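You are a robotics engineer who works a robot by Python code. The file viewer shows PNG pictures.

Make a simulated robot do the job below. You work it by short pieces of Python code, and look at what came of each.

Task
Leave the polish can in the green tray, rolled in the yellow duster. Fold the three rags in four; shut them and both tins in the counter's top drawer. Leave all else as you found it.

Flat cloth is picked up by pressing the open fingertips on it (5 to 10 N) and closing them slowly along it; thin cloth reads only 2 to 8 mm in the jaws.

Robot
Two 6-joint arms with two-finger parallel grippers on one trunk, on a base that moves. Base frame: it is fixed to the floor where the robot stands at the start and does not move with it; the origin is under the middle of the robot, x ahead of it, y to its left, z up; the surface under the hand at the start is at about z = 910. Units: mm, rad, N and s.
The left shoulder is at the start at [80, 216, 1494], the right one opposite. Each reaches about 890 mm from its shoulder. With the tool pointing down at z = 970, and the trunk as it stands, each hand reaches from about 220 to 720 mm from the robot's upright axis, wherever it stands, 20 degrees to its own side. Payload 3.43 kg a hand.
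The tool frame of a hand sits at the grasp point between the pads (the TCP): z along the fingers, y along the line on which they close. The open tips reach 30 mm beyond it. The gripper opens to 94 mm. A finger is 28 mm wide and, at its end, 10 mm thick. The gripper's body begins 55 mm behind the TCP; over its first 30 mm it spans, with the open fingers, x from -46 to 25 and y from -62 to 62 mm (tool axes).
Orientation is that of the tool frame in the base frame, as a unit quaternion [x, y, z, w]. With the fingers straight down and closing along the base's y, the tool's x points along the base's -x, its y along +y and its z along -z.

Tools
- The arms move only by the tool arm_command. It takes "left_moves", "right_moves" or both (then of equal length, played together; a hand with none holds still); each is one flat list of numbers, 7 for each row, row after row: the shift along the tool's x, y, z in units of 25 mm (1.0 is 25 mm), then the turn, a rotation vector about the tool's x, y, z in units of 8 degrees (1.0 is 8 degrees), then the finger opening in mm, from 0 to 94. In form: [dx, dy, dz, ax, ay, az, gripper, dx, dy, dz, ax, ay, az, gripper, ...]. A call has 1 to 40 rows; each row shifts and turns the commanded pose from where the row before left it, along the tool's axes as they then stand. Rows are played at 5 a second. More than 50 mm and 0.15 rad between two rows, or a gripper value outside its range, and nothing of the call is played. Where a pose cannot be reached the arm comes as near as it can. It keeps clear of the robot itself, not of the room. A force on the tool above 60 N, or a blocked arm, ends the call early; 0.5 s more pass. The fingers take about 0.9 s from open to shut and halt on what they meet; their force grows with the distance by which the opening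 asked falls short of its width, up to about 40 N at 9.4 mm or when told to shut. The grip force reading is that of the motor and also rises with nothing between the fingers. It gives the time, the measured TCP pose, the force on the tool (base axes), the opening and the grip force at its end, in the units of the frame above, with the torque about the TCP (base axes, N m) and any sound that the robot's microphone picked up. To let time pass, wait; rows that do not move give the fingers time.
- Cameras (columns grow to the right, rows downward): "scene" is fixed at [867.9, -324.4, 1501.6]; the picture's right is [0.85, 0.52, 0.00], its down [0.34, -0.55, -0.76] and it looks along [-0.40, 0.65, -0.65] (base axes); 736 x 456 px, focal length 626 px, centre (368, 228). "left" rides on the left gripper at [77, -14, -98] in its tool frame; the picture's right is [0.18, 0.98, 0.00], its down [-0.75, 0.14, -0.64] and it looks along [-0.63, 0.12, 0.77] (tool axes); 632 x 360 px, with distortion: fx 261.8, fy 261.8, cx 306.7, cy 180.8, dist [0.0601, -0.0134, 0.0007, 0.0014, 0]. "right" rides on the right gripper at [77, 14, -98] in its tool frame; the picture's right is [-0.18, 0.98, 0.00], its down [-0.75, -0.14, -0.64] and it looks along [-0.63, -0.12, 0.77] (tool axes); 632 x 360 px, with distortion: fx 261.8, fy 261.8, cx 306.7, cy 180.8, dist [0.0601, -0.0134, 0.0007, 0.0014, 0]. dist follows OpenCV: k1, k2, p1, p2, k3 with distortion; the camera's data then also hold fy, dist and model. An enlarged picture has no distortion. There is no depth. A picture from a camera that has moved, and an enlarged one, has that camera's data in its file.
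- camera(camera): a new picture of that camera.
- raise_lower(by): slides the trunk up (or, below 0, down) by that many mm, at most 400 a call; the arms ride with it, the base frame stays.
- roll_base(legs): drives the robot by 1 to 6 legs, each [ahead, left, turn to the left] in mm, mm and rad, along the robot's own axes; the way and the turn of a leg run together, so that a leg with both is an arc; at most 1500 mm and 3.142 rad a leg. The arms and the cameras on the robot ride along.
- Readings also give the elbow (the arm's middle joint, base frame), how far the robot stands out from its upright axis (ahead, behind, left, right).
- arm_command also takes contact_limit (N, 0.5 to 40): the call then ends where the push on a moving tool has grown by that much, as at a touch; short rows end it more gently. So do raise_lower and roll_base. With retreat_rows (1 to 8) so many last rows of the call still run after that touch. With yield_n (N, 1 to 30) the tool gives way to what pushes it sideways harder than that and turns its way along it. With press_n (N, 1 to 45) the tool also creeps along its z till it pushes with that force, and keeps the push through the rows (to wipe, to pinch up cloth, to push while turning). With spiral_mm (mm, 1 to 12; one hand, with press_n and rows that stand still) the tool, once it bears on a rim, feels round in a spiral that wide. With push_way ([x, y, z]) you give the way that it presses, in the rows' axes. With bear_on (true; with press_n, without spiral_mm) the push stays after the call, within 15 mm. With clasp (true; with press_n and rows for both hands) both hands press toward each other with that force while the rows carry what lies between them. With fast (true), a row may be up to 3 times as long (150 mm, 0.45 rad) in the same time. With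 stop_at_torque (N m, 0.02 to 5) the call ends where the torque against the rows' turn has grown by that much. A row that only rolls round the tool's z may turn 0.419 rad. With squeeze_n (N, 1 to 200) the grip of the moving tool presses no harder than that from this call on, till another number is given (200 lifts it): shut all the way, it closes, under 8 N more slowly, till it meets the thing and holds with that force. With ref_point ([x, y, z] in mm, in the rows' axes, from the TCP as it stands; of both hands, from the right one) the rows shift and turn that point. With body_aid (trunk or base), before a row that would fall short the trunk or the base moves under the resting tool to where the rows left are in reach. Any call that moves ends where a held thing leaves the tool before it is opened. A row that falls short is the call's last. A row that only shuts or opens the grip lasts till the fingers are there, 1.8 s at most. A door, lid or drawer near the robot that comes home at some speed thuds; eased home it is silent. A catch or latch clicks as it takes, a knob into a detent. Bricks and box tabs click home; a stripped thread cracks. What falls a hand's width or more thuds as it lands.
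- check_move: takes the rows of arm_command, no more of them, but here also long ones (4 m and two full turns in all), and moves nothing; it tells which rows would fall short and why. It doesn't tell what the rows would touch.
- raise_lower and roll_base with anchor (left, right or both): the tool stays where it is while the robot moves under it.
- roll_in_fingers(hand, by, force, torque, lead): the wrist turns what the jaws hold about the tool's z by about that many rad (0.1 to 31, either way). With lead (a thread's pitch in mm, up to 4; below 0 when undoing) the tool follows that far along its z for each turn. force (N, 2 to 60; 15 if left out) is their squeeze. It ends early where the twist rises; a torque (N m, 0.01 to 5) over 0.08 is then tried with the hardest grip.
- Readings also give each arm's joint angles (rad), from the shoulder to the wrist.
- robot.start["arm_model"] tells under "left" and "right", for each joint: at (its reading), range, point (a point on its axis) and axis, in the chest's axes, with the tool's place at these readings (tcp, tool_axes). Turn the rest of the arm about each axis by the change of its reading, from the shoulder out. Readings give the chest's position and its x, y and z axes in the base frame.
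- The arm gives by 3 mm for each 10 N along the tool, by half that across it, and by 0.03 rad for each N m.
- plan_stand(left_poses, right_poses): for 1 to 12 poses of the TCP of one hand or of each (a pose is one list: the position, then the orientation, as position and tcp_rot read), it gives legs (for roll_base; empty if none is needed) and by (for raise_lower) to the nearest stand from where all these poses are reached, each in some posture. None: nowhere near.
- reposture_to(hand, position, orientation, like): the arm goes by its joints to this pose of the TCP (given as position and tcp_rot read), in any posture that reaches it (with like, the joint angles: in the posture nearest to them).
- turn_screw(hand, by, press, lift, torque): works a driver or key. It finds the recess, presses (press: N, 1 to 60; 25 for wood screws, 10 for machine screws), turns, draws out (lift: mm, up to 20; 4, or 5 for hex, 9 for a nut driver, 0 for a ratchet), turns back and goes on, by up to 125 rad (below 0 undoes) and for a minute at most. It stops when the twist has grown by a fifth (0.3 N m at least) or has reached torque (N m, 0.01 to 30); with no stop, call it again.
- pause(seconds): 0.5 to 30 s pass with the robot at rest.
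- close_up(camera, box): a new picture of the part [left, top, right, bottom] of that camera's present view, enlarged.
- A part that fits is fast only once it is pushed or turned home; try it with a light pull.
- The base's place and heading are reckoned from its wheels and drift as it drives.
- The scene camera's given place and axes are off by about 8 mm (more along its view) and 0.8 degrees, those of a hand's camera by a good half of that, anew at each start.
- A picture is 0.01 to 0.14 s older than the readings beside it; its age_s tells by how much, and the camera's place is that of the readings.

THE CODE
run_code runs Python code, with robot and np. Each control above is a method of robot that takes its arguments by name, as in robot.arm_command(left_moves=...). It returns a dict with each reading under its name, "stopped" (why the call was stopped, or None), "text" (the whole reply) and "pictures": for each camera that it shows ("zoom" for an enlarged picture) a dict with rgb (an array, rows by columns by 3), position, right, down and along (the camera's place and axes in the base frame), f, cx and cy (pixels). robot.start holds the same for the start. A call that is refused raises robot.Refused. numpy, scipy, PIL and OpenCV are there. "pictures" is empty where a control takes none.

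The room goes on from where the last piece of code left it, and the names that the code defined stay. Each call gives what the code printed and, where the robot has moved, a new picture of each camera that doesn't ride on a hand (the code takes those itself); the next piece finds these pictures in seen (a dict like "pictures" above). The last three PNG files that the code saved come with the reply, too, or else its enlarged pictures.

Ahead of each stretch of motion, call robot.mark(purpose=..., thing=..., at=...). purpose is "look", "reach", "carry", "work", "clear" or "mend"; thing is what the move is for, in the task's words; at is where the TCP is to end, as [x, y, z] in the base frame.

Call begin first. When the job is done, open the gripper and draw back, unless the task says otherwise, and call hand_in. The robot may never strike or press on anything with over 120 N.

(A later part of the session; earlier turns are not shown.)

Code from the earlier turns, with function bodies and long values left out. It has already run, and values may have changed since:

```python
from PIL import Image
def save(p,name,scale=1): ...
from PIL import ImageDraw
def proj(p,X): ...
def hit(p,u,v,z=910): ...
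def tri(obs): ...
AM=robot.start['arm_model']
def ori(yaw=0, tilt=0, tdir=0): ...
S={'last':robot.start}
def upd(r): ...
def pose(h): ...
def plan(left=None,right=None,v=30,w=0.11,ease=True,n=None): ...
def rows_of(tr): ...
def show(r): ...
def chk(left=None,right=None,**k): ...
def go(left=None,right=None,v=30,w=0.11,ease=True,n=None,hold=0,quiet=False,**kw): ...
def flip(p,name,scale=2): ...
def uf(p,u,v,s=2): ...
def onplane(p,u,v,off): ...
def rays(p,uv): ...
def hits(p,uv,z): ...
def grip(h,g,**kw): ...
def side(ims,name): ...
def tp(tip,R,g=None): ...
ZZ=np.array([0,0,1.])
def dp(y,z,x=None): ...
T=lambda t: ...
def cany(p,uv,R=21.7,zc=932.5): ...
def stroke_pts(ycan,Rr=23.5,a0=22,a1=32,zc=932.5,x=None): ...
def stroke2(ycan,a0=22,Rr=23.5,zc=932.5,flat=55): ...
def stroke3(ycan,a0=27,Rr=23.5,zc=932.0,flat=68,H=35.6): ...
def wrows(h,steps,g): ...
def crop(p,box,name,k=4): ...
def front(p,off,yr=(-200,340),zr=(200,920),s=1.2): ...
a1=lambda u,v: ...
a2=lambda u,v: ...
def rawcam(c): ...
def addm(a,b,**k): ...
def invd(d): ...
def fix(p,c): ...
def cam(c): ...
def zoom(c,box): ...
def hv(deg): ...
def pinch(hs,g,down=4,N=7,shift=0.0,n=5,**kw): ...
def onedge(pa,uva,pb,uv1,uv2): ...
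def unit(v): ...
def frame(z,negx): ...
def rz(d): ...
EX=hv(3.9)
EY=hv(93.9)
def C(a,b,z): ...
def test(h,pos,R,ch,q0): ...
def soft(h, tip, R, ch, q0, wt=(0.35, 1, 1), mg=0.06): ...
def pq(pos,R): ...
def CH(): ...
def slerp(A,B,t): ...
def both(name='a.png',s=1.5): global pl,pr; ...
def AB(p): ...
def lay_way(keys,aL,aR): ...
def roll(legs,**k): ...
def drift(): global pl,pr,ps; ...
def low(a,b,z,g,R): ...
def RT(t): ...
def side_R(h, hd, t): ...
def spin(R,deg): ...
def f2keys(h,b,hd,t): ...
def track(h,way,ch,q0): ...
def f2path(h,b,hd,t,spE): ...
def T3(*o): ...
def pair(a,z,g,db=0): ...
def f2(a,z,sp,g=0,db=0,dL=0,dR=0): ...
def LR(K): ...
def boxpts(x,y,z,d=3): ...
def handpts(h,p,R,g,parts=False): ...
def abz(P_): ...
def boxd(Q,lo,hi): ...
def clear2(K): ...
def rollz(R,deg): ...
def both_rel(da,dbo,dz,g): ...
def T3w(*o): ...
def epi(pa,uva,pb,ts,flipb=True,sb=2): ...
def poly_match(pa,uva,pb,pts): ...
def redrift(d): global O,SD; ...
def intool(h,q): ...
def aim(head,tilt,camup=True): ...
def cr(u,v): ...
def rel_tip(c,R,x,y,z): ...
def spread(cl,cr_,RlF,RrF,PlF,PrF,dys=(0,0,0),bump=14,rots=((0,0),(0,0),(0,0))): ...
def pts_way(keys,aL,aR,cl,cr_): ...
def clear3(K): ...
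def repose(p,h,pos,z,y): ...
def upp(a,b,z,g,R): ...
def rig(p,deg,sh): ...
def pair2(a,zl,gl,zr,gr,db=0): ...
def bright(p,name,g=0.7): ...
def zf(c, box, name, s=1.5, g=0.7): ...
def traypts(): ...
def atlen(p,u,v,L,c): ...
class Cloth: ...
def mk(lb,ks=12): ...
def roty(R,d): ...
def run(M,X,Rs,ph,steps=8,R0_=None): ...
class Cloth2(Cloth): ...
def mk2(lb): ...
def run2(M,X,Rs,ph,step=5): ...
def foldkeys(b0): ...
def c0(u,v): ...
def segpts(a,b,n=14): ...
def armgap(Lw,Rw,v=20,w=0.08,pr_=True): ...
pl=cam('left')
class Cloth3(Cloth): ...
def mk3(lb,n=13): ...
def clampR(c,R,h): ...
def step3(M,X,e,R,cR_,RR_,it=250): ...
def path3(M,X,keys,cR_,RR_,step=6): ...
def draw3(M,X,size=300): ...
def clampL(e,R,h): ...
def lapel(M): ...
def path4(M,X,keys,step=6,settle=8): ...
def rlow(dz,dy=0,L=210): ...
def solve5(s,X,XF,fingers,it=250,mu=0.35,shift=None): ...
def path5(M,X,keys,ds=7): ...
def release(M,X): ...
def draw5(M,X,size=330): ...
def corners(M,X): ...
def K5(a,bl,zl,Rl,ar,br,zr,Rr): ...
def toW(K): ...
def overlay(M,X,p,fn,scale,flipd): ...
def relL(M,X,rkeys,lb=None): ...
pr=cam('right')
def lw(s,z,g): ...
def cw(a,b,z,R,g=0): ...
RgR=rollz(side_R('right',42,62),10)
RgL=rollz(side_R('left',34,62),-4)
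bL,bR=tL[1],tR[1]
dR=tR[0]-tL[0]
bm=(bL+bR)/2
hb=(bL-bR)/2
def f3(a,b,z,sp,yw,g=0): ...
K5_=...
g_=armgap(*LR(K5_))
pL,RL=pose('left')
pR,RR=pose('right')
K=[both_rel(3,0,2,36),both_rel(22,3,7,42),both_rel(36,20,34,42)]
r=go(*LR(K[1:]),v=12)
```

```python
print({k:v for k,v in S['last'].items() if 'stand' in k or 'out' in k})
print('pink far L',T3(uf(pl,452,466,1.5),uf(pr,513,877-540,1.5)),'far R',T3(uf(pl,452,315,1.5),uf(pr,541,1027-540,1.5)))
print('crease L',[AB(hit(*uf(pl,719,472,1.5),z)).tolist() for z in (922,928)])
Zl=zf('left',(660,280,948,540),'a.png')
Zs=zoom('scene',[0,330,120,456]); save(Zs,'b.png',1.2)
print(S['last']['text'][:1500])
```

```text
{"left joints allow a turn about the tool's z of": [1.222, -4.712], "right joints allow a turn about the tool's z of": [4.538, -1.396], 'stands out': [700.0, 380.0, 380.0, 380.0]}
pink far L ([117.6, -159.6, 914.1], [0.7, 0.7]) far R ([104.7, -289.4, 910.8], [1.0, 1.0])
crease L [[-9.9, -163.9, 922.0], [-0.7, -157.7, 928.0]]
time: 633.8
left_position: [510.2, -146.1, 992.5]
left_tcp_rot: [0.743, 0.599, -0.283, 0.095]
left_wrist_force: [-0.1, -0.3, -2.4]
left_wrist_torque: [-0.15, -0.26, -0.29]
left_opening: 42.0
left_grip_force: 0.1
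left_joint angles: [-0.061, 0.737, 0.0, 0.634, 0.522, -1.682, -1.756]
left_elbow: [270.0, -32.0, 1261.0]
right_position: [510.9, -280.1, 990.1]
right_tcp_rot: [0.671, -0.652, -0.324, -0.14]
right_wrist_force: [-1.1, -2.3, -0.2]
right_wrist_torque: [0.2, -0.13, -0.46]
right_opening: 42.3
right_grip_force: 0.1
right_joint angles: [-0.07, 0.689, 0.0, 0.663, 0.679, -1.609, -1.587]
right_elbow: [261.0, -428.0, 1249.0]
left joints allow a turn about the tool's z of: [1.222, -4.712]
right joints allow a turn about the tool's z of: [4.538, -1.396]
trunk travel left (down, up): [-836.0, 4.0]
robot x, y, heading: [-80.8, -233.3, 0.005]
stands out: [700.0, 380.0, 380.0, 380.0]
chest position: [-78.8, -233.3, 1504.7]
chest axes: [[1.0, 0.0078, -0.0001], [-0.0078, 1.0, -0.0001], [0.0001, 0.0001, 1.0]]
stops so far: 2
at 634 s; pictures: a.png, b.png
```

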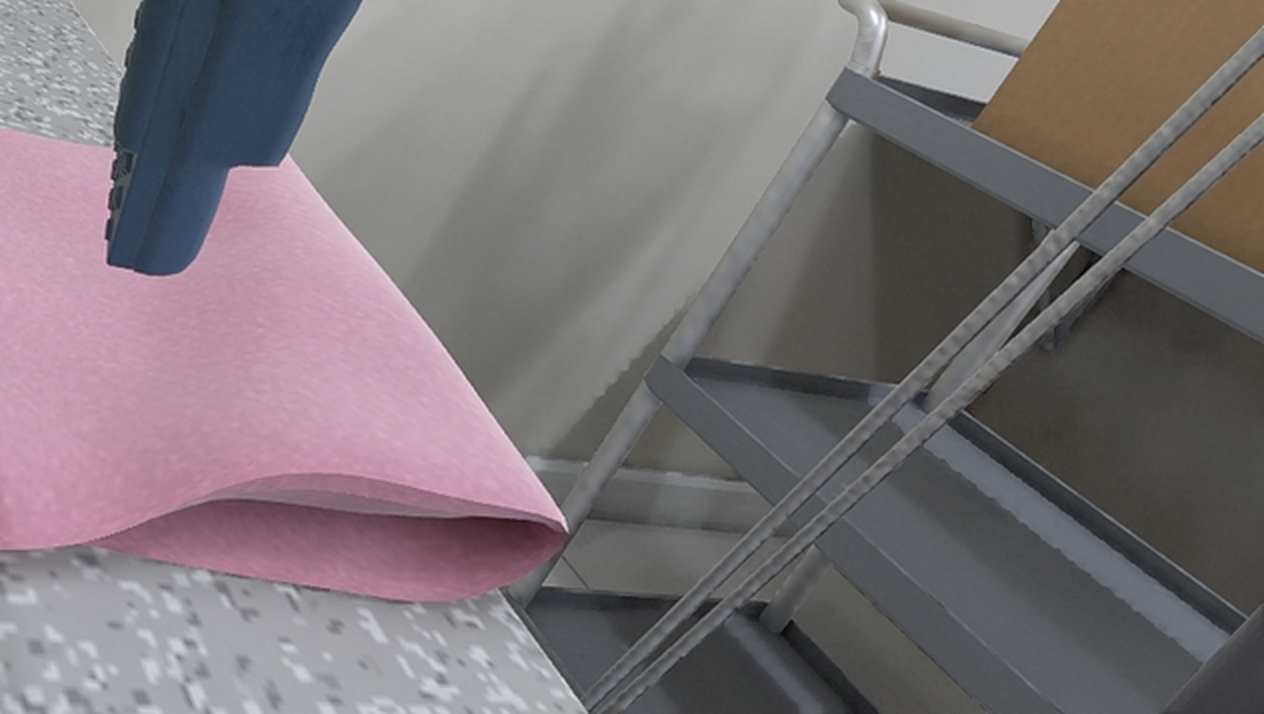

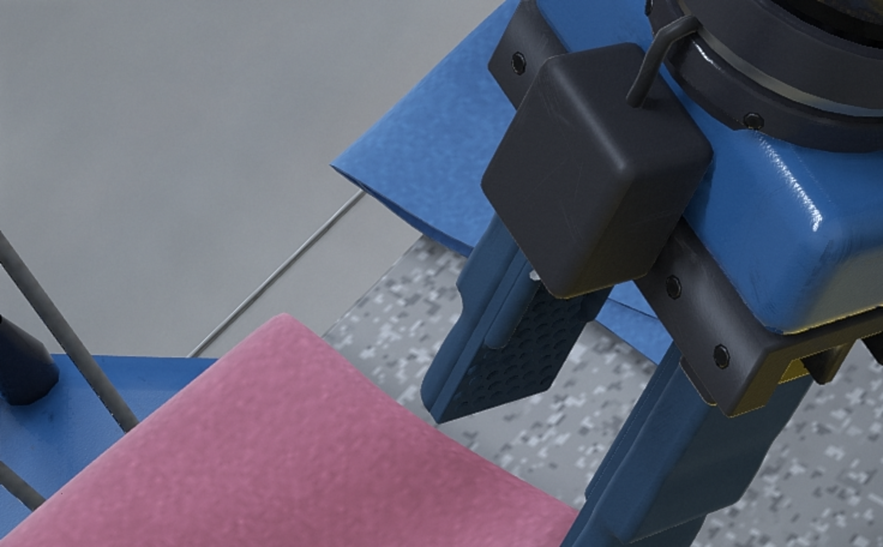

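```python
for nm,la in (('upper',[(1262,38),(930,365),(588,700)]),('lower',[(1262,128),(950,405),(600,712)])):
    for n2,sa in (('L',((0,235),(135,425))),('R',((0,465),(42,508)))):
        print(nm,n2,[onedge(Zl,uf(Zl,*uv)[1:],Zs,np.array(sa[0])/1.2,np.array(sa[1])/1.2).round().tolist() for uv in la])
def Rh(t,psi): return roty(side_R('left',0,t),psi)
print(Rh(65,15).round(2))
for t,psi,bh in ((65,0,25),(65,20,25),(65,-20,25),(58,0,25),(58,20,25),(58,-20,25),(72,20,25),(72,-20,25)):
    R=Rh(t,psi); W=[tp(C(40,-100,1010),slerp(pose('left')[1],R,0.4),40),tp(C(-70,0,930),R,40),tp(C(-50,bh,825),R,40),tp(C(14,bh,795),R,40)]+[tp(C(14-d,bh,795),R,0) for d in (100,200,310)]
    pl_=plan(W,None,v=45,w=0.2,ease=False); r=robot.check_move(left_moves=rows_of(pl_['left']))
    Q_,e=track('left',list(zip(*pl_['left'][:2])),CH(),S['last']['left_joint angles'])
    print(t,psi,R[:,2].round(2),len(Q_),r['text'][:160],'| j',Q_[-8].round(2),Q_[-1].round(2),round(e))
```

```text
upper L [[293.0, -173.0, 1032.0], [307.0, -175.0, 960.0], [325.0, -176.0, 865.0]]
upper R [[230.0, -209.0, 1031.0], [258.0, -205.0, 944.0], [292.0, -199.0, 839.0]]
lower L [[284.0, -171.0, 1019.0], [299.0, -173.0, 954.0], [322.0, -175.0, 864.0]]
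lower R [[218.0, -207.0, 1014.0], [248.0, -203.0, 936.0], [287.0, -198.0, 836.0]]
[[-0.3   0.42  0.86]
 [ 0.95  0.03  0.32]
 [ 0.11  0.91 -0.41]]
65 0 [ 0.9   0.06 -0.42] 20 left hand would fall short: row 15, 16, 17, 18, 19 (row 15: the arm would meet the robot's body; short by 24.0 mm and 0.0 rad; another posture of the arm reache | j [ 0.18 -0.17  0.98 -0.31  0.34 -1.32] [ 1.87 -0.52  1.4  -2.37  1.41 -0.67] 107
65 20 [ 0.83  0.4  -0.4 ] 21 left hand would fall short: row 18, 19, 20 (row 18: joint 1 at its end (1 is at the shoulder); short by 12.0 mm and 0.0 rad; no clear posture reaches the last p | j [-0.25 -0.1   0.88 -1.94 -0.68  0.62] [-1.87 -0.33  1.14 -0.52 -1.78  0.88] 71
65 -20 [ 0.87 -0.28 -0.4 ] 19 left hand would fall short: row 6, 7, 8, 9, 10, 11, 12, 13, 14, 15, 16, 17, 18 (row 6: the arm would meet the robot's body; short by 35.0 mm and 0.157 rad; anot | j [ 0.44 -0.17  1.2   1.24 -0.62 -3.  ] [-0.63 -0.7   0.97  0.36  0.91 -1.51] 85
58 0 [ 0.85  0.06 -0.53] 20 left hand would fall short: row 10, 11, 12, 13, 14, 15, 16, 17, 18, 19 (row 10: joint 6 at its end (1 is at the shoulder); short by 12.0 mm and 0.017 rad; anoth | j [ 0.15 -0.23  1.2   1.38 -0.07 -3.  ] [ 1.87 -0.58  1.5  -2.44  1.35 -0.61] 93
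58 20 [ 0.77  0.4  -0.5 ] 20 left hand would fall short: row 18, 19 (row 18: joint 1 at its end (1 is at the shoulder); short by 42.0 mm and 0.0 rad; no clear posture reaches the last pose  | j [-0.23 -0.14  1.03 -1.63 -0.59  0.25] [-1.87 -0.41  1.29 -0.48 -1.74  0.79] 61
58 -20 [ 0.82 -0.29 -0.5 ] 19 left hand would fall short: row 6, 7, 8, 9, 10, 11, 12, 13, 14, 15, 16, 17, 18 (row 6: the arm would meet the robot's body; short by 29.0 mm and 0.105 rad; anot | j [ 0.46 -0.15  1.17  1.22 -0.66 -3.  ] [-0.69 -0.78  1.15  0.46  0.71 -1.55] 82
72 20 [ 0.87  0.4  -0.29] 21 left hand would fall short: row 18, 19, 20 (row 18: joint 1 at its end (1 is at the shoulder); short by 20.0 mm and 0.0 rad; no clear posture reaches the last p | j [-0.26 -0.02  0.65 -2.18 -0.84  0.93] [-1.87 -0.22  0.93 -0.55 -1.8   1.  ] 80
72 -20 [ 0.91 -0.28 -0.29] 20 left hand would fall short: row 6, 7, 8, 9, 10, 11, 12, 13, 14, 15, 16, 17, 18, 19 (row 6: the arm would meet the robot's body; short by 15.0 mm and 0.052 rad;  | j [ 0.41 -0.19  1.23  1.26 -0.57 -3.  ] [-0.59 -0.59  0.72  0.3   1.15 -1.5 ] 106
at 634 s; pictures: scene
```

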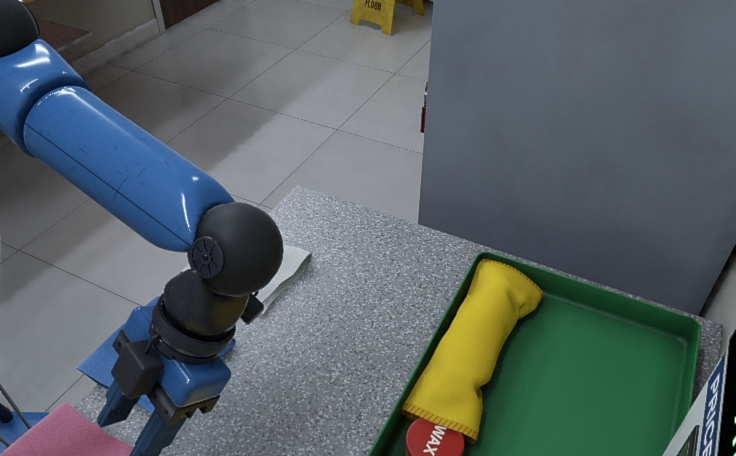

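```python
def hpose(d,t,psi,bh,g=0,dep=13,zb=800,ab=2):
    R=Rh(t,psi); return tp(C(ab-d,bh,zb)+dep*R[:,2],R,g)
for back in (0,45):
  for psi,bh,te in ((20,75,62),(20,75,35),(20,75,28),(15,55,35),(20,60,35)):
    sh=np.array([back,0,0]); R=Rh(62,psi)
    W=[tp(C(40,-80,1010),slerp(pose('left')[1],R,0.4),40),tp(C(-70,20,930),R,40),hpose(55,62,psi,bh,40)]+[hpose(d,62+(te-62)*max(0,d-40)/260,psi,bh) for d in (0,100,200,250,300)]
    W=[(w[0]+sh,w[1],w[2]) for w in W]
    pl_=plan(W,None,v=28,w=0.2,ease=False); r=robot.check_move(left_moves=rows_of(pl_['left']))
    Q_,e=track('left',list(zip(*pl_['left'][:2])),CH(),S['last']['left_joint angles'])
    print(back,psi,bh,te,len(Q_)-1,r['text'][:120],'| j',Q_[-12].round(2),Q_[-3].round(2),Q_[-1].round(2),round(e))
print(AM['left']['range'])
```

```text
0 20 75 62 30 left hand would fall short: row 26, 27, 28, 29, 30 (row 26: the arm can't take that pose from this posture; short by 3.0 | j [ 0.03 -0.14  0.97 -2.14 -0.45  0.63] [-1.87 -0.51  1.23 -0.6  -1.65  0.9 ] [-1.87 -0.47  1.26 -0.47 -1.71  0.87] 75
0 20 75 35 30 left hand would fall short: row 28, 29, 30 (row 28: the arm can't take that pose from this posture; short by 8.0 mm and  | j [ 0.03 -0.15  0.97 -2.14 -0.45  0.63] [ 0.61 -0.71  1.51  1.02 -0.04 -3.  ] [ 0.19 -0.8   1.56 -1.18 -0.29 -0.52] 2
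0 20 75 28 30 left hand would fall short: row 29, 30 (row 29: the arm can't take that pose from this posture; short by 14.0 mm and 0.0 | j [ 0.03 -0.15  0.97 -2.14 -0.45  0.63] [-0.38 -0.7   1.57 -0.98 -0.71 -0.3 ] [ 0.32 -0.8   1.63 -0.67 -0.35 -1.16] 0
0 15 55 35 29 left hand would fall short: row 27, 28, 29 (row 27: the arm can't take that pose from this posture; short by 14.0 mm and | j [ 0.02 -0.18  1.01 -2.24 -0.38  0.73] [ 0.59 -0.72  1.53  1.04 -0.12 -3.  ] [ 0.21 -0.82  1.58 -0.94 -0.21 -0.77] 2
0 20 60 35 29 left hand would fall short: row 28, 29 (row 28: joint 1 at its end (1 is at the shoulder); short by 20.0 mm and 0.035 ra | j [-0.05 -0.16  0.98 -2.03 -0.5   0.57] [-1.65 -0.66  1.51 -0.61 -1.42  0.54] [-1.87 -0.66  1.59 -0.31 -1.51  0.61] 24
45 20 75 62 29 left hand would fall short: row 27, 28, 29 (row 27: the arm can't take that pose from this posture; short by 14.0 mm and | j [ 0.02 -0.02  0.84 -2.14 -0.46  0.63] [ 0.28 -0.57  1.18 -2.86 -0.51  1.22] [ 0.2  -0.64  1.16 -2.75 -0.62  1.18] 5
45 20 75 35 29 every row is in reach | j [ 0.02 -0.02  0.84 -2.13 -0.46  0.63] [-0.15 -0.62  1.5  -1.14 -0.54 -0.32] [-1.29 -0.71  1.57 -0.69 -1.23  0.25] 0
45 20 75 28 29 every row is in reach | j [ 0.02 -0.02  0.84 -2.13 -0.46  0.63] [-0.09 -0.61  1.55 -0.9  -0.57 -0.62] [-0.29 -0.7   1.63 -0.77 -0.75 -0.6 ] 0
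45 15 55 35 28 left hand would fall short: row 28 (row 28: the arm can't take that pose from this posture; short by 6.0 mm and 0.017 ra | j [ 0.02 -0.06  0.9  -2.22 -0.38  0.71] [-0.2  -0.63  1.52 -1.07 -0.49 -0.34] [-1.64 -0.72  1.59 -0.56 -1.32  0.48] 0
45 20 60 35 28 every row is in reach | j [-0.04 -0.03  0.85 -2.04 -0.5   0.58] [-0.45 -0.61  1.5  -1.08 -0.75 -0.15] [-1.43 -0.68  1.57 -0.62 -1.31  0.33] 0
[[-1.8675, 1.8675], [-1.15192, 2.16421], [0.0, 0.0], [0.03491, 2.56563], [-2.86234, 2.86234], [-2.00713, 2.00713], [-3.00197, 3.00197]]
at 634 s; pictures: scene
```

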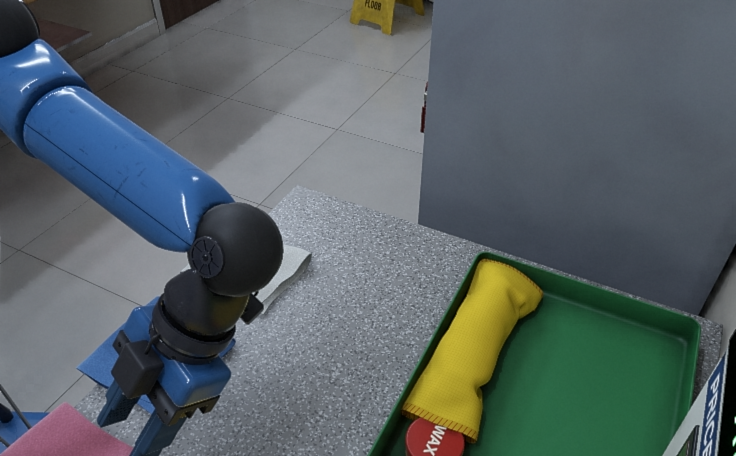

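```python
Rp=ori(97,30,97); pL,RL=pose('left'); RH=Rh(62,20)
OBS=[((-27,45,905),(112,182,938)),((-30,-118,905),(100,12,931))]
Lw=[tp(C(70,-110,1000),slerp(RL,RH,0.35),42),tp(C(10,-40,1000),slerp(RL,RH,0.7),42),tp(C(-45,25,975),RH,42)]
Rw=[tp(C(85,-245,962),slerp(pose('right')[1],Rp,0.6),44),tp(C(62,-222,950),Rp,46),tp(C(58,-218,932),Rp,46)]
r=chk(Lw,Rw,v=22); clear3(list(zip(Lw,Rw))); g_=armgap(Lw,Rw)
if 'every row' in r['text'] and min(g_)>115:
    robot.mark(purpose='reach',thing='pink rag',at=[float(x) for x in Rw[-1][0]])
    r=go(Lw,Rw,v=22,quiet=True); print(r['stopped'])
    RR=pose('right')[1]; pw=[float(x) for x in RR.T@np.array([0,0,-1.])]
    robot.mark(purpose='work',thing='pink rag, slid to the edge',at=[float(x) for x in Rw[-1][0]-16*EX-8*ZZ])
    r=upd(robot.arm_command(right_moves=wrows('right',[(0,0,-4),(0,0,0),(0,0,0),(0,0,0)],46.),press_n=4,push_way=pw)); show(r)
    print(AB(pose('right')[0]+30*pose('right')[1][:,2]))
    both()
```

```text
17 rows: every row is in reach
hands 114 slab 41.2 obs [143, 59]
hands 153 slab 33.0 obs [84, 49]
hands 214 slab 15.0 obs [38, 29]
gap [210, 211, 212, 213, 215, 218, 220, 223, 225, 228, 231, 234, 237, 241, 246, 252, 260, 269, 278, 287, 297, 307, 316, 320]
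None
t 638.7 stopped: None chest [-78.8, -233.3, 1504.7]
  left [303.0, 14.2, 989.2] z [0.8, 0.4, -0.44] y [0.47, 0.03, 0.88] F [2.2, 1.9, 2.6] open 42.0 gf 0.0
  right [448.2, -224.9, 948.9] z [-0.07, 0.5, -0.86] y [-0.99, -0.13, 0.0] F [-0.1, -2.5, 0.2] open 45.4 gf 0.0
   left_mean force [2.16, 1.97, 2.62]
   right_mean force [0.28, -1.5, 0.0]
   right joints allow a turn about the tool's z of [4.363, -1.396]
   stops so far 2
[  58.2 -217.9  923. ]
at 639 s; pictures: scene, a.png
```

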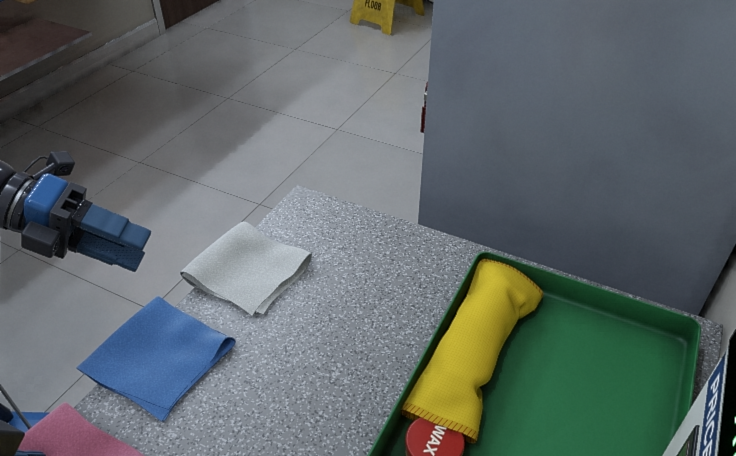

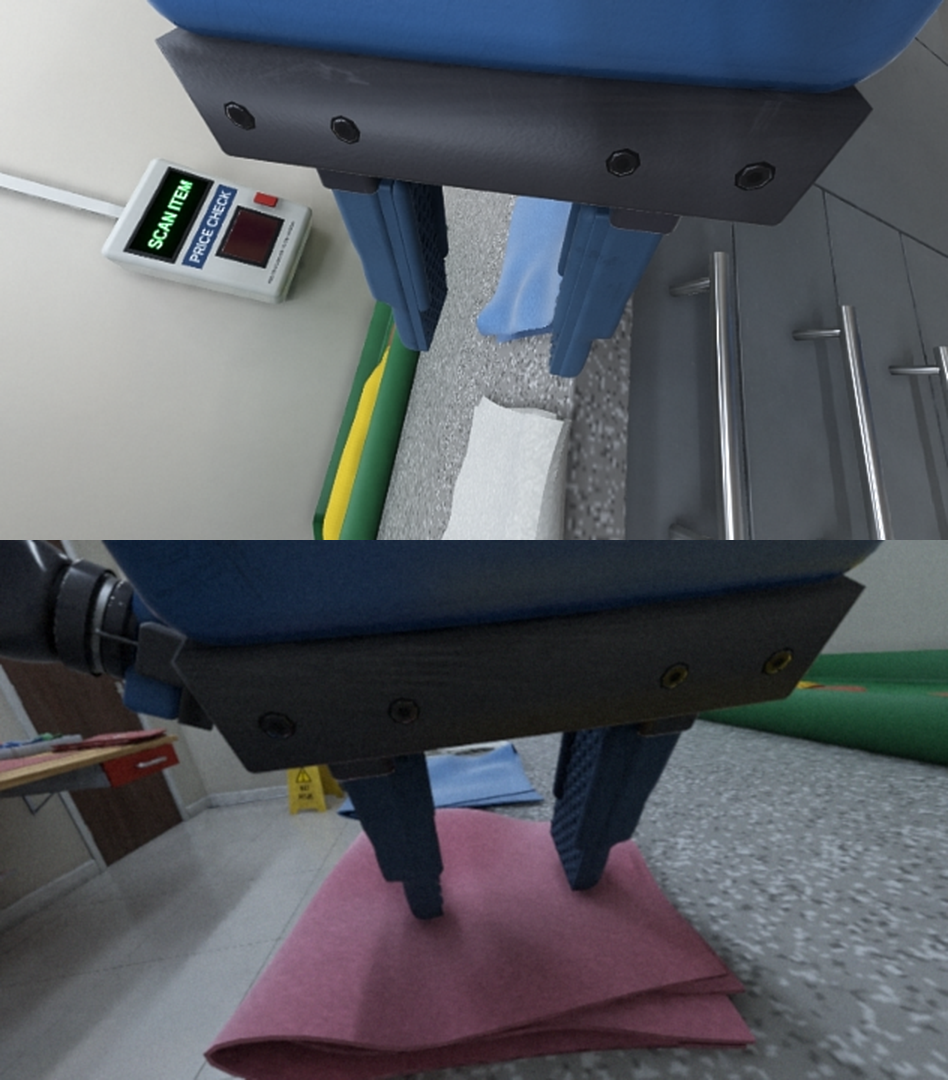

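```python
pl_h0=pl; Zh0=zf('left',(640,220,800,540),'b.png',g=0.6)
pR,RR=pose('right'); t0=pR+30*RR[:,2]
r=go(right=[tp(t0-16*EX,rz(5)@RR,46)],n=5,press_n=4,push_way=pw)
pR,RR=pose('right')
RgP=rollz(side_R('right',30,60),0)
Rw=[(pR+22*ZZ,RR,46),tp(C(-10,-235,975),slerp(RR,RgP,0.6),46),tp(C(-45,-250,975),RgP,46)]
r=chk(right=Rw,v=20)
if 'every row' in r['text']:
    robot.mark(purpose='clear',thing='pink rag',at=[float(x) for x in Rw[-1][0]])
    r=go(right=Rw[:1],v=12,ease=False,quiet=True); r=go(right=Rw[1:],v=20,quiet=True); print(r['stopped'])
    pr=cam('right'); flip(pr,'a.png')
```

```text
right miss [ 0.4  0.3 -2.2] ang 0.4
t 640.1 stopped: None chest [-79.3, -233.3, 1504.7]
  left [302.7, 14.3, 989.1] z [0.8, 0.4, -0.44] y [0.47, 0.03, 0.88] F [2.2, 2.0, 2.6] open 42.0 gf 0.0
  right [433.9, -225.5, 946.7] z [-0.1, 0.49, -0.86] y [-0.98, -0.21, -0.0] F [3.4, -1.5, 4.0] open 45.4 gf 0.4
   right joints allow a turn about the tool's z of [4.538, -1.396]
   stops so far 2
13 rows: every row is in reach
None
at 644 s; pictures: scene, b.png, a.png
```

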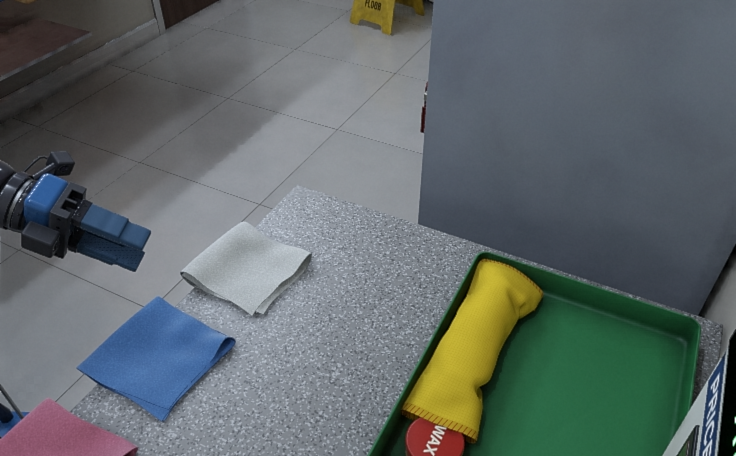

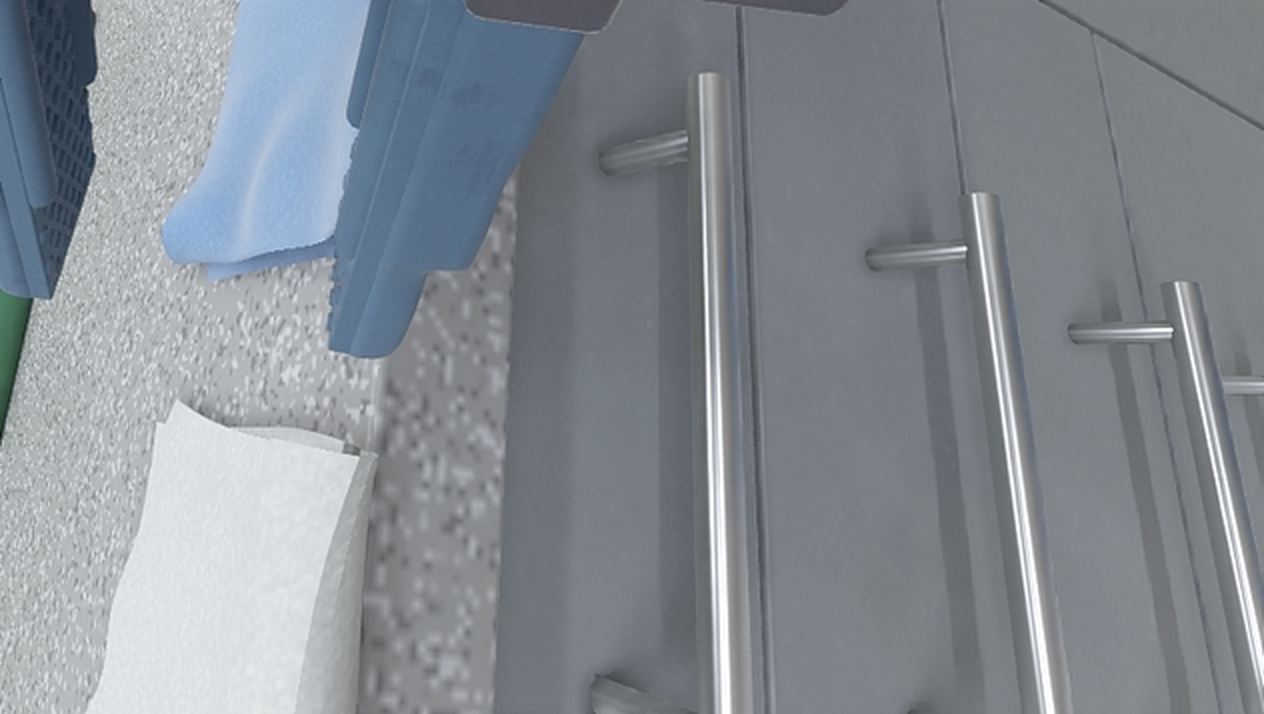

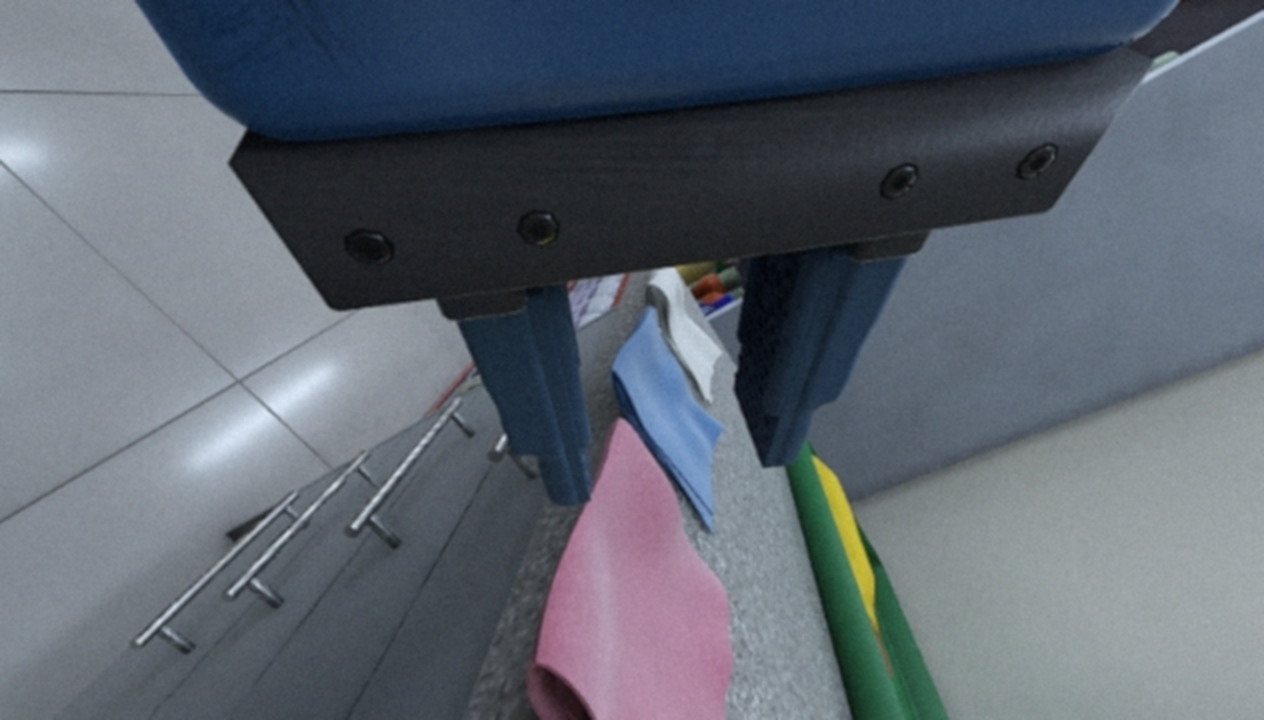

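```python
print('bar end',T3(uf(Zh0,708,74),uf(pr,494,456)),'2nd',T3(uf(Zh0,982,194),uf(pr,352,530)))
pb=tri([uf(Zh0,708,74),uf(pr,494,456)])[0]
print('bar',[AB(hit(*uf(Zh0,*uv),pb[2])).tolist() for uv in ((714,400),(724,710))])
print('post feet',[AB(hit(*uf(Zh0,*uv),pb[2])).tolist() for uv in ((606,160),(598,695))])
robot.mark(purpose='reach',thing='top drawer',at=[float(x) for x in hpose(0,62,20,72)[0]])
r=roll([[-45,0,0]])
d_=drift(); print(d_)
```

```text
bar end ([-1.6, -78.0, 795.7], [0.8, 0.8]) 2nd ([-2.5, -76.4, 653.8], [0.1, 0.1])
bar [[-0.8, 21.0, 795.7], [-2.0, 95.9, 795.7]]
post feet [[37.8, -57.0, 795.7], [36.4, 104.0, 795.7]]
roll stopped: None
t 646.3 stopped: None chest [-122.8, -233.7, 1504.6]
  left [258.5, 14.0, 988.8] z [0.8, 0.4, -0.44] y [0.47, 0.03, 0.88] F [1.1, 1.8, 1.3] open 42.0 gf 0.0
  right [279.1, -263.7, 989.6] z [0.72, 0.48, -0.5] y [-0.42, -0.28, -0.87] F [1.6, -2.7, -1.8] open 45.4 gf 0.1
   left_mean force [1.26, 1.73, 0.48]
   right_mean force [2.58, -2.09, -1.17]
   stops so far 2
left 40 [-4.69  1.28  0.  ] [2.79 0.6  0.  ]
right 1 [-5.64 -2.34  0.  ] [0. 0. 0.]
[-4.71  1.25  0.  ]
at 646 s; pictures: scene
```

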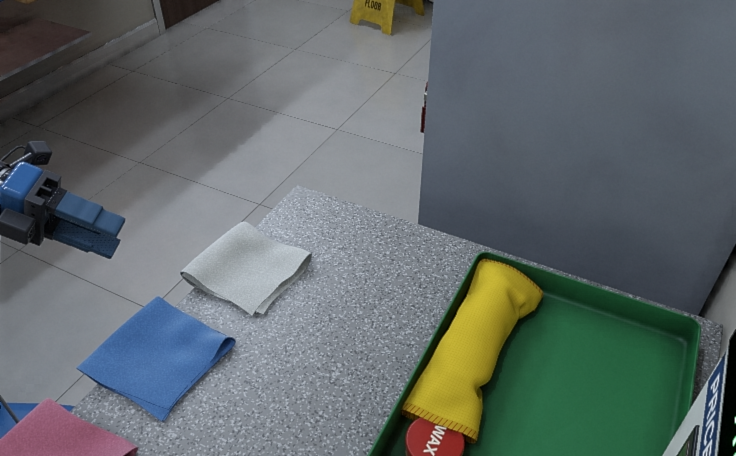

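```python
def hpose(d,t,psi,bh,g=0,dep=13,zb=795.7,ab=-1.5):
    R=Rh(t,psi); return tp(C(ab-d,bh,zb)+dep*R[:,2],R,g)
W=[tp(C(-85,30,900),RH,38),hpose(0,62,20,68,34,dep=-32)]
r=chk(W+[hpose(0,62,20,68,34)]); pR,RR=pose('right'); clear3([(w,(pR,RR,45)) for w in W+[hpose(0,62,20,68,34)]])
if 'every row' in r['text']:
    r=go(W,v=25)
    pl=cam('left'); bright(pl,'a.png',0.6)
    I=Image.open('a.png'); D=ImageDraw.Draw(I); uv=(np.array([632,360])-proj(pl,[C(-1.5,b,795.7) for b in range(-78,125,10)]))*2; D.line([tuple(x) for x in uv],fill='red',width=1); I.save('a.png')
```

```text
10 rows: every row is in reach
hands 169 slab 68.5 obs [47, 37]
hands 194 slab 34.4 obs [46, 33]
hands 201 slab 24.6 obs [23, 21]
left miss [-1.  -0.4  0.3] ang 0.2
t 648.6 stopped: None chest [-124.1, -233.7, 1504.7]
  left [316.4, 46.3, 823.4] z [0.81, 0.4, -0.44] y [0.47, 0.03, 0.88] F [-0.1, 1.7, 1.6] open 36.0 gf 0.0
  right [278.3, -263.7, 990.0] z [0.72, 0.48, -0.5] y [-0.42, -0.28, -0.87] F [1.8, -2.8, -1.3] open 45.4 gf 0.0
   left joints allow a turn about the tool's z of [3.316, -2.618]
   stops so far 2
at 649 s; pictures: scene, a.png
```

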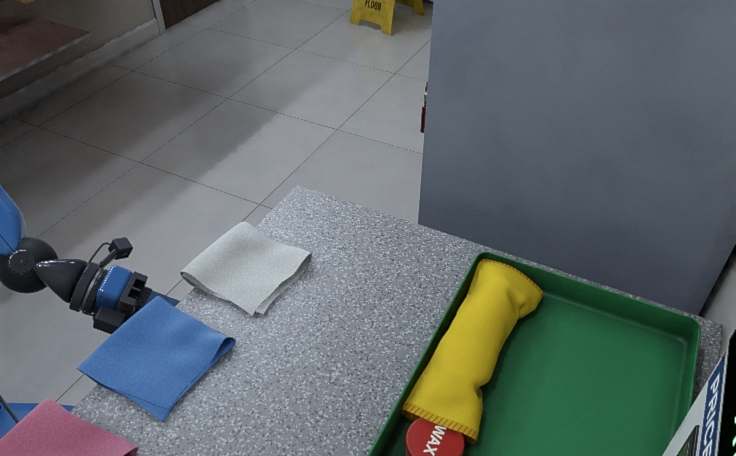

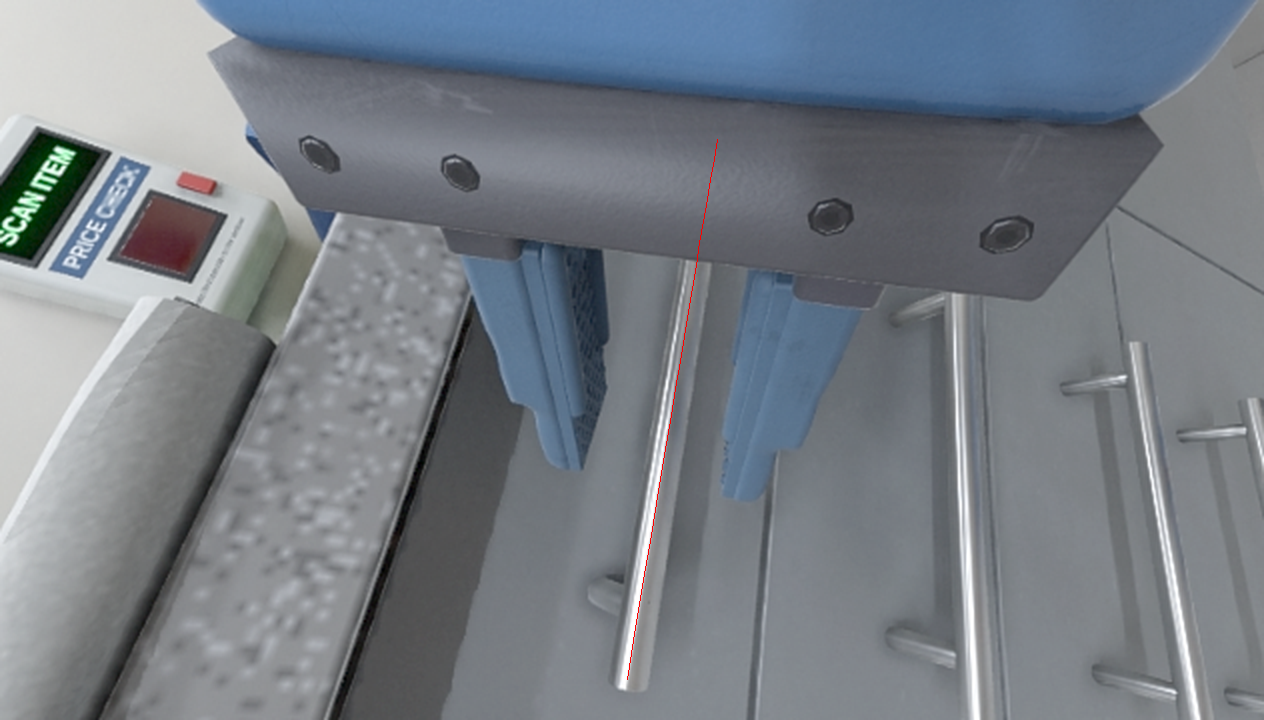

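```python
r=go([hpose(0,62,20,68,30,dep=12)],v=15,quiet=True); print(r['stopped'],r['left_wrist_force'])
r=grip('left',0)
pl=cam('left'); bright(pl,'a.png',0.6)
pL,RL=pose('left')
if 7<r['left_opening']<20:
    robot.mark(purpose='work',thing='top drawer',at=[float(x) for x in hpose(285,34,20,68)[0]])
    r=go([(pL-45*EX,RL,0)],v=10,yield_n=6)
    print(AB(pose('left')[0])-AB(pL)); both('b.png')
```

```text
None [1.0, 1.4, 0.9]
t 651.1 stopped: None chest [-124.1, -233.6, 1504.6]
  left [352.4, 64.8, 803.3] z [0.81, 0.39, -0.44] y [0.47, 0.04, 0.88] F [0.8, 1.7, 0.8] open 11.7 gf 40.2
  right [278.3, -263.7, 990.0] z [0.72, 0.48, -0.5] y [-0.42, -0.28, -0.87] F [1.8, -2.7, -1.3] open 45.4 gf 0.0
   left_mean force [0.97, 1.65, 0.77]
   right_mean force [1.79, -2.74, -1.37]
   left joints allow a turn about the tool's z of [3.665, -2.269]
   stops so far 2
left miss [ 2.4 -0.5  0.1] ang 0.2
t 652.7 stopped: None chest [-121.8, -233.9, 1504.8]
  left [309.9, 61.2, 803.4] z [0.8, 0.39, -0.45] y [0.47, 0.04, 0.88] F [3.5, -0.3, 1.3] open 11.7 gf 39.3
  right [279.7, -263.8, 989.4] z [0.72, 0.48, -0.5] y [-0.42, -0.28, -0.87] F [1.1, -2.1, -2.1] open 45.4 gf 0.1
   left joints allow a turn about the tool's z of [3.665, -2.269]
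   stops so far 2
[-42.6  -0.7   0.1]
at 653 s; pictures: scene, a.png, b.png
```

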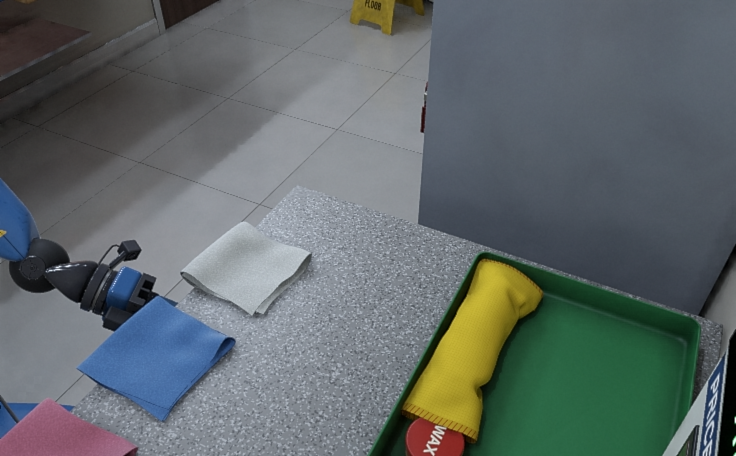

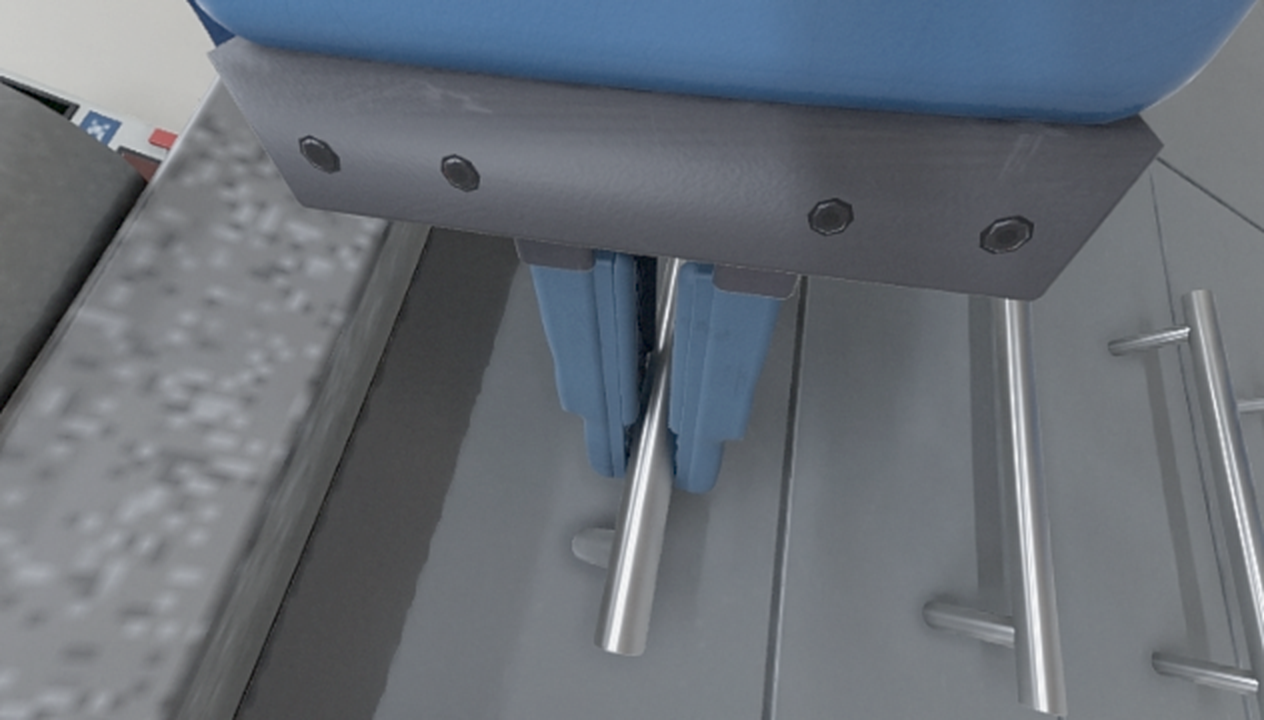

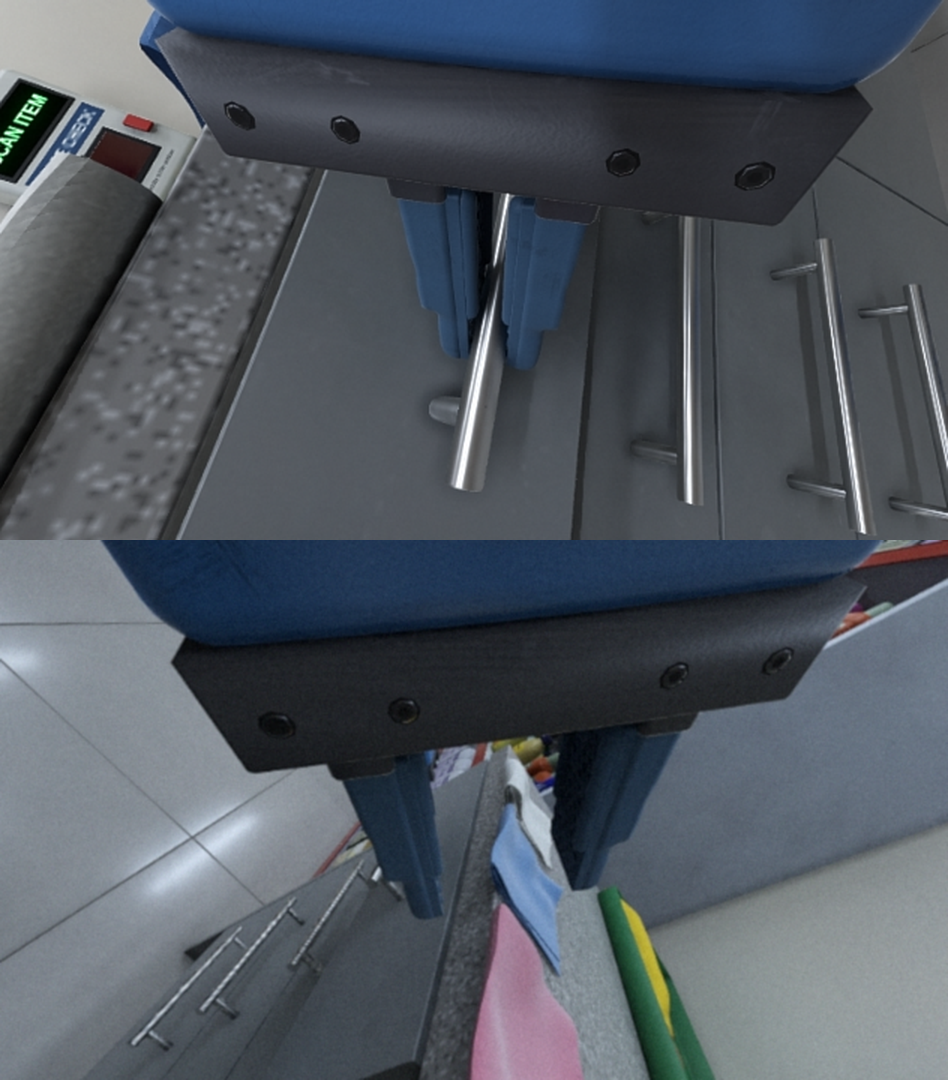

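```python
pL,RL=pose('left'); bar0=pL+18*RL[:,2]; D0=-1.5-AB(bar0)[0]; RL0=RL.copy(); print(D0,AB(bar0))
def pull(D,sp): R=spin(RL0,sp); return (bar0-(D-D0)*EX-18*R[:,2],R,0)
W=[pull(120,8),pull(200,18)]
r=chk(W+[pull(285,30)],v=18)
if 'every row' in r['text']:
    r=go(W,v=18); both()
```

```text
43.0 [-44.5  67.8 795.4]
15 rows: every row is in reach
left miss [ 0.9 -2.2  0.6] ang 0.9
t 655.4 stopped: None chest [-123.4, -234.3, 1504.6]
  left [157.4, 48.5, 808.2] z [0.64, 0.38, -0.67] y [0.71, 0.06, 0.7] F [3.8, -3.9, -1.3] open 11.7 gf 40.5
  right [278.6, -264.1, 989.6] z [0.72, 0.48, -0.5] y [-0.42, -0.28, -0.87] F [2.0, -2.9, -0.4] open 45.4 gf 0.0
   left joints allow a turn about the tool's z of [2.793, -3.142]
   stops so far 2
at 655 s; pictures: scene, a.png
```

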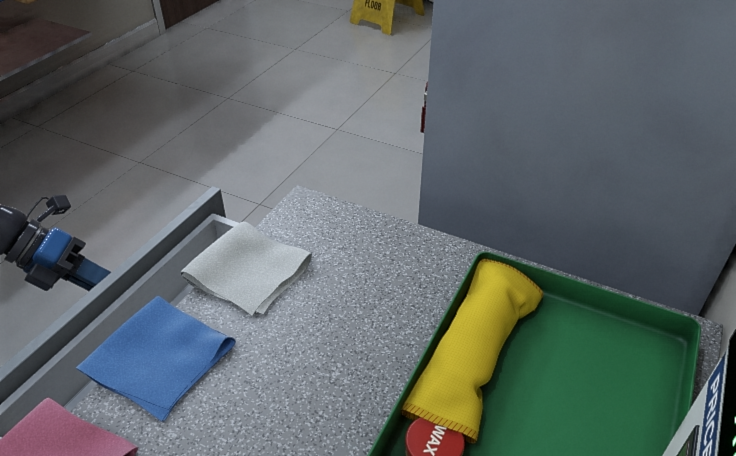

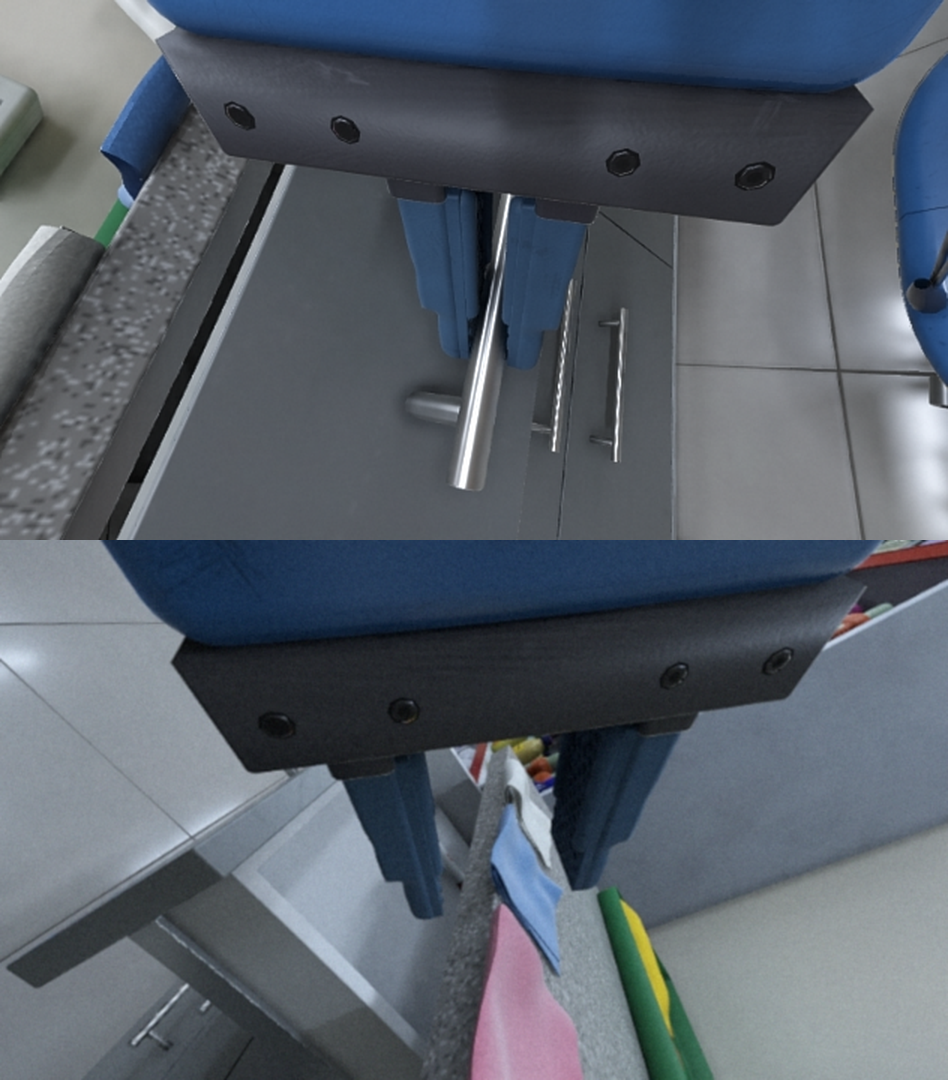

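```python
print('anchor',[hit(*uf(pl,925,295,1.5),z).round().tolist() for z in (280,330)])
w=pull(285,30); W=[(w[0]-2.5*EY,w[1],0)]
r=go(W,v=12,contact_limit=14); both()
pL,RL=pose('left'); bar1=pL+18*RL[:,2]; print(AB(bar1))
```

```text
anchor [[98.0, -125.0, 280.0], [95.0, -108.0, 330.0]]
left miss [ 0.5 -1.1  1.4] ang 0.4
t 659.5 stopped: None chest [-123.9, -235.0, 1504.6]
  left [75.1, 41.6, 811.2] z [0.47, 0.37, -0.8] y [0.85, 0.07, 0.53] F [2.7, -11.0, -0.3] open 11.6 gf 40.0
  right [278.4, -264.6, 989.8] z [0.72, 0.48, -0.5] y [-0.42, -0.28, -0.87] F [2.6, -1.4, -1.0] open 45.4 gf 0.2
   left joints allow a turn about the tool's z of [2.618, -3.316]
   stops so far 2
[-286.2   64.3  796.8]
at 660 s; pictures: scene, a.png
```

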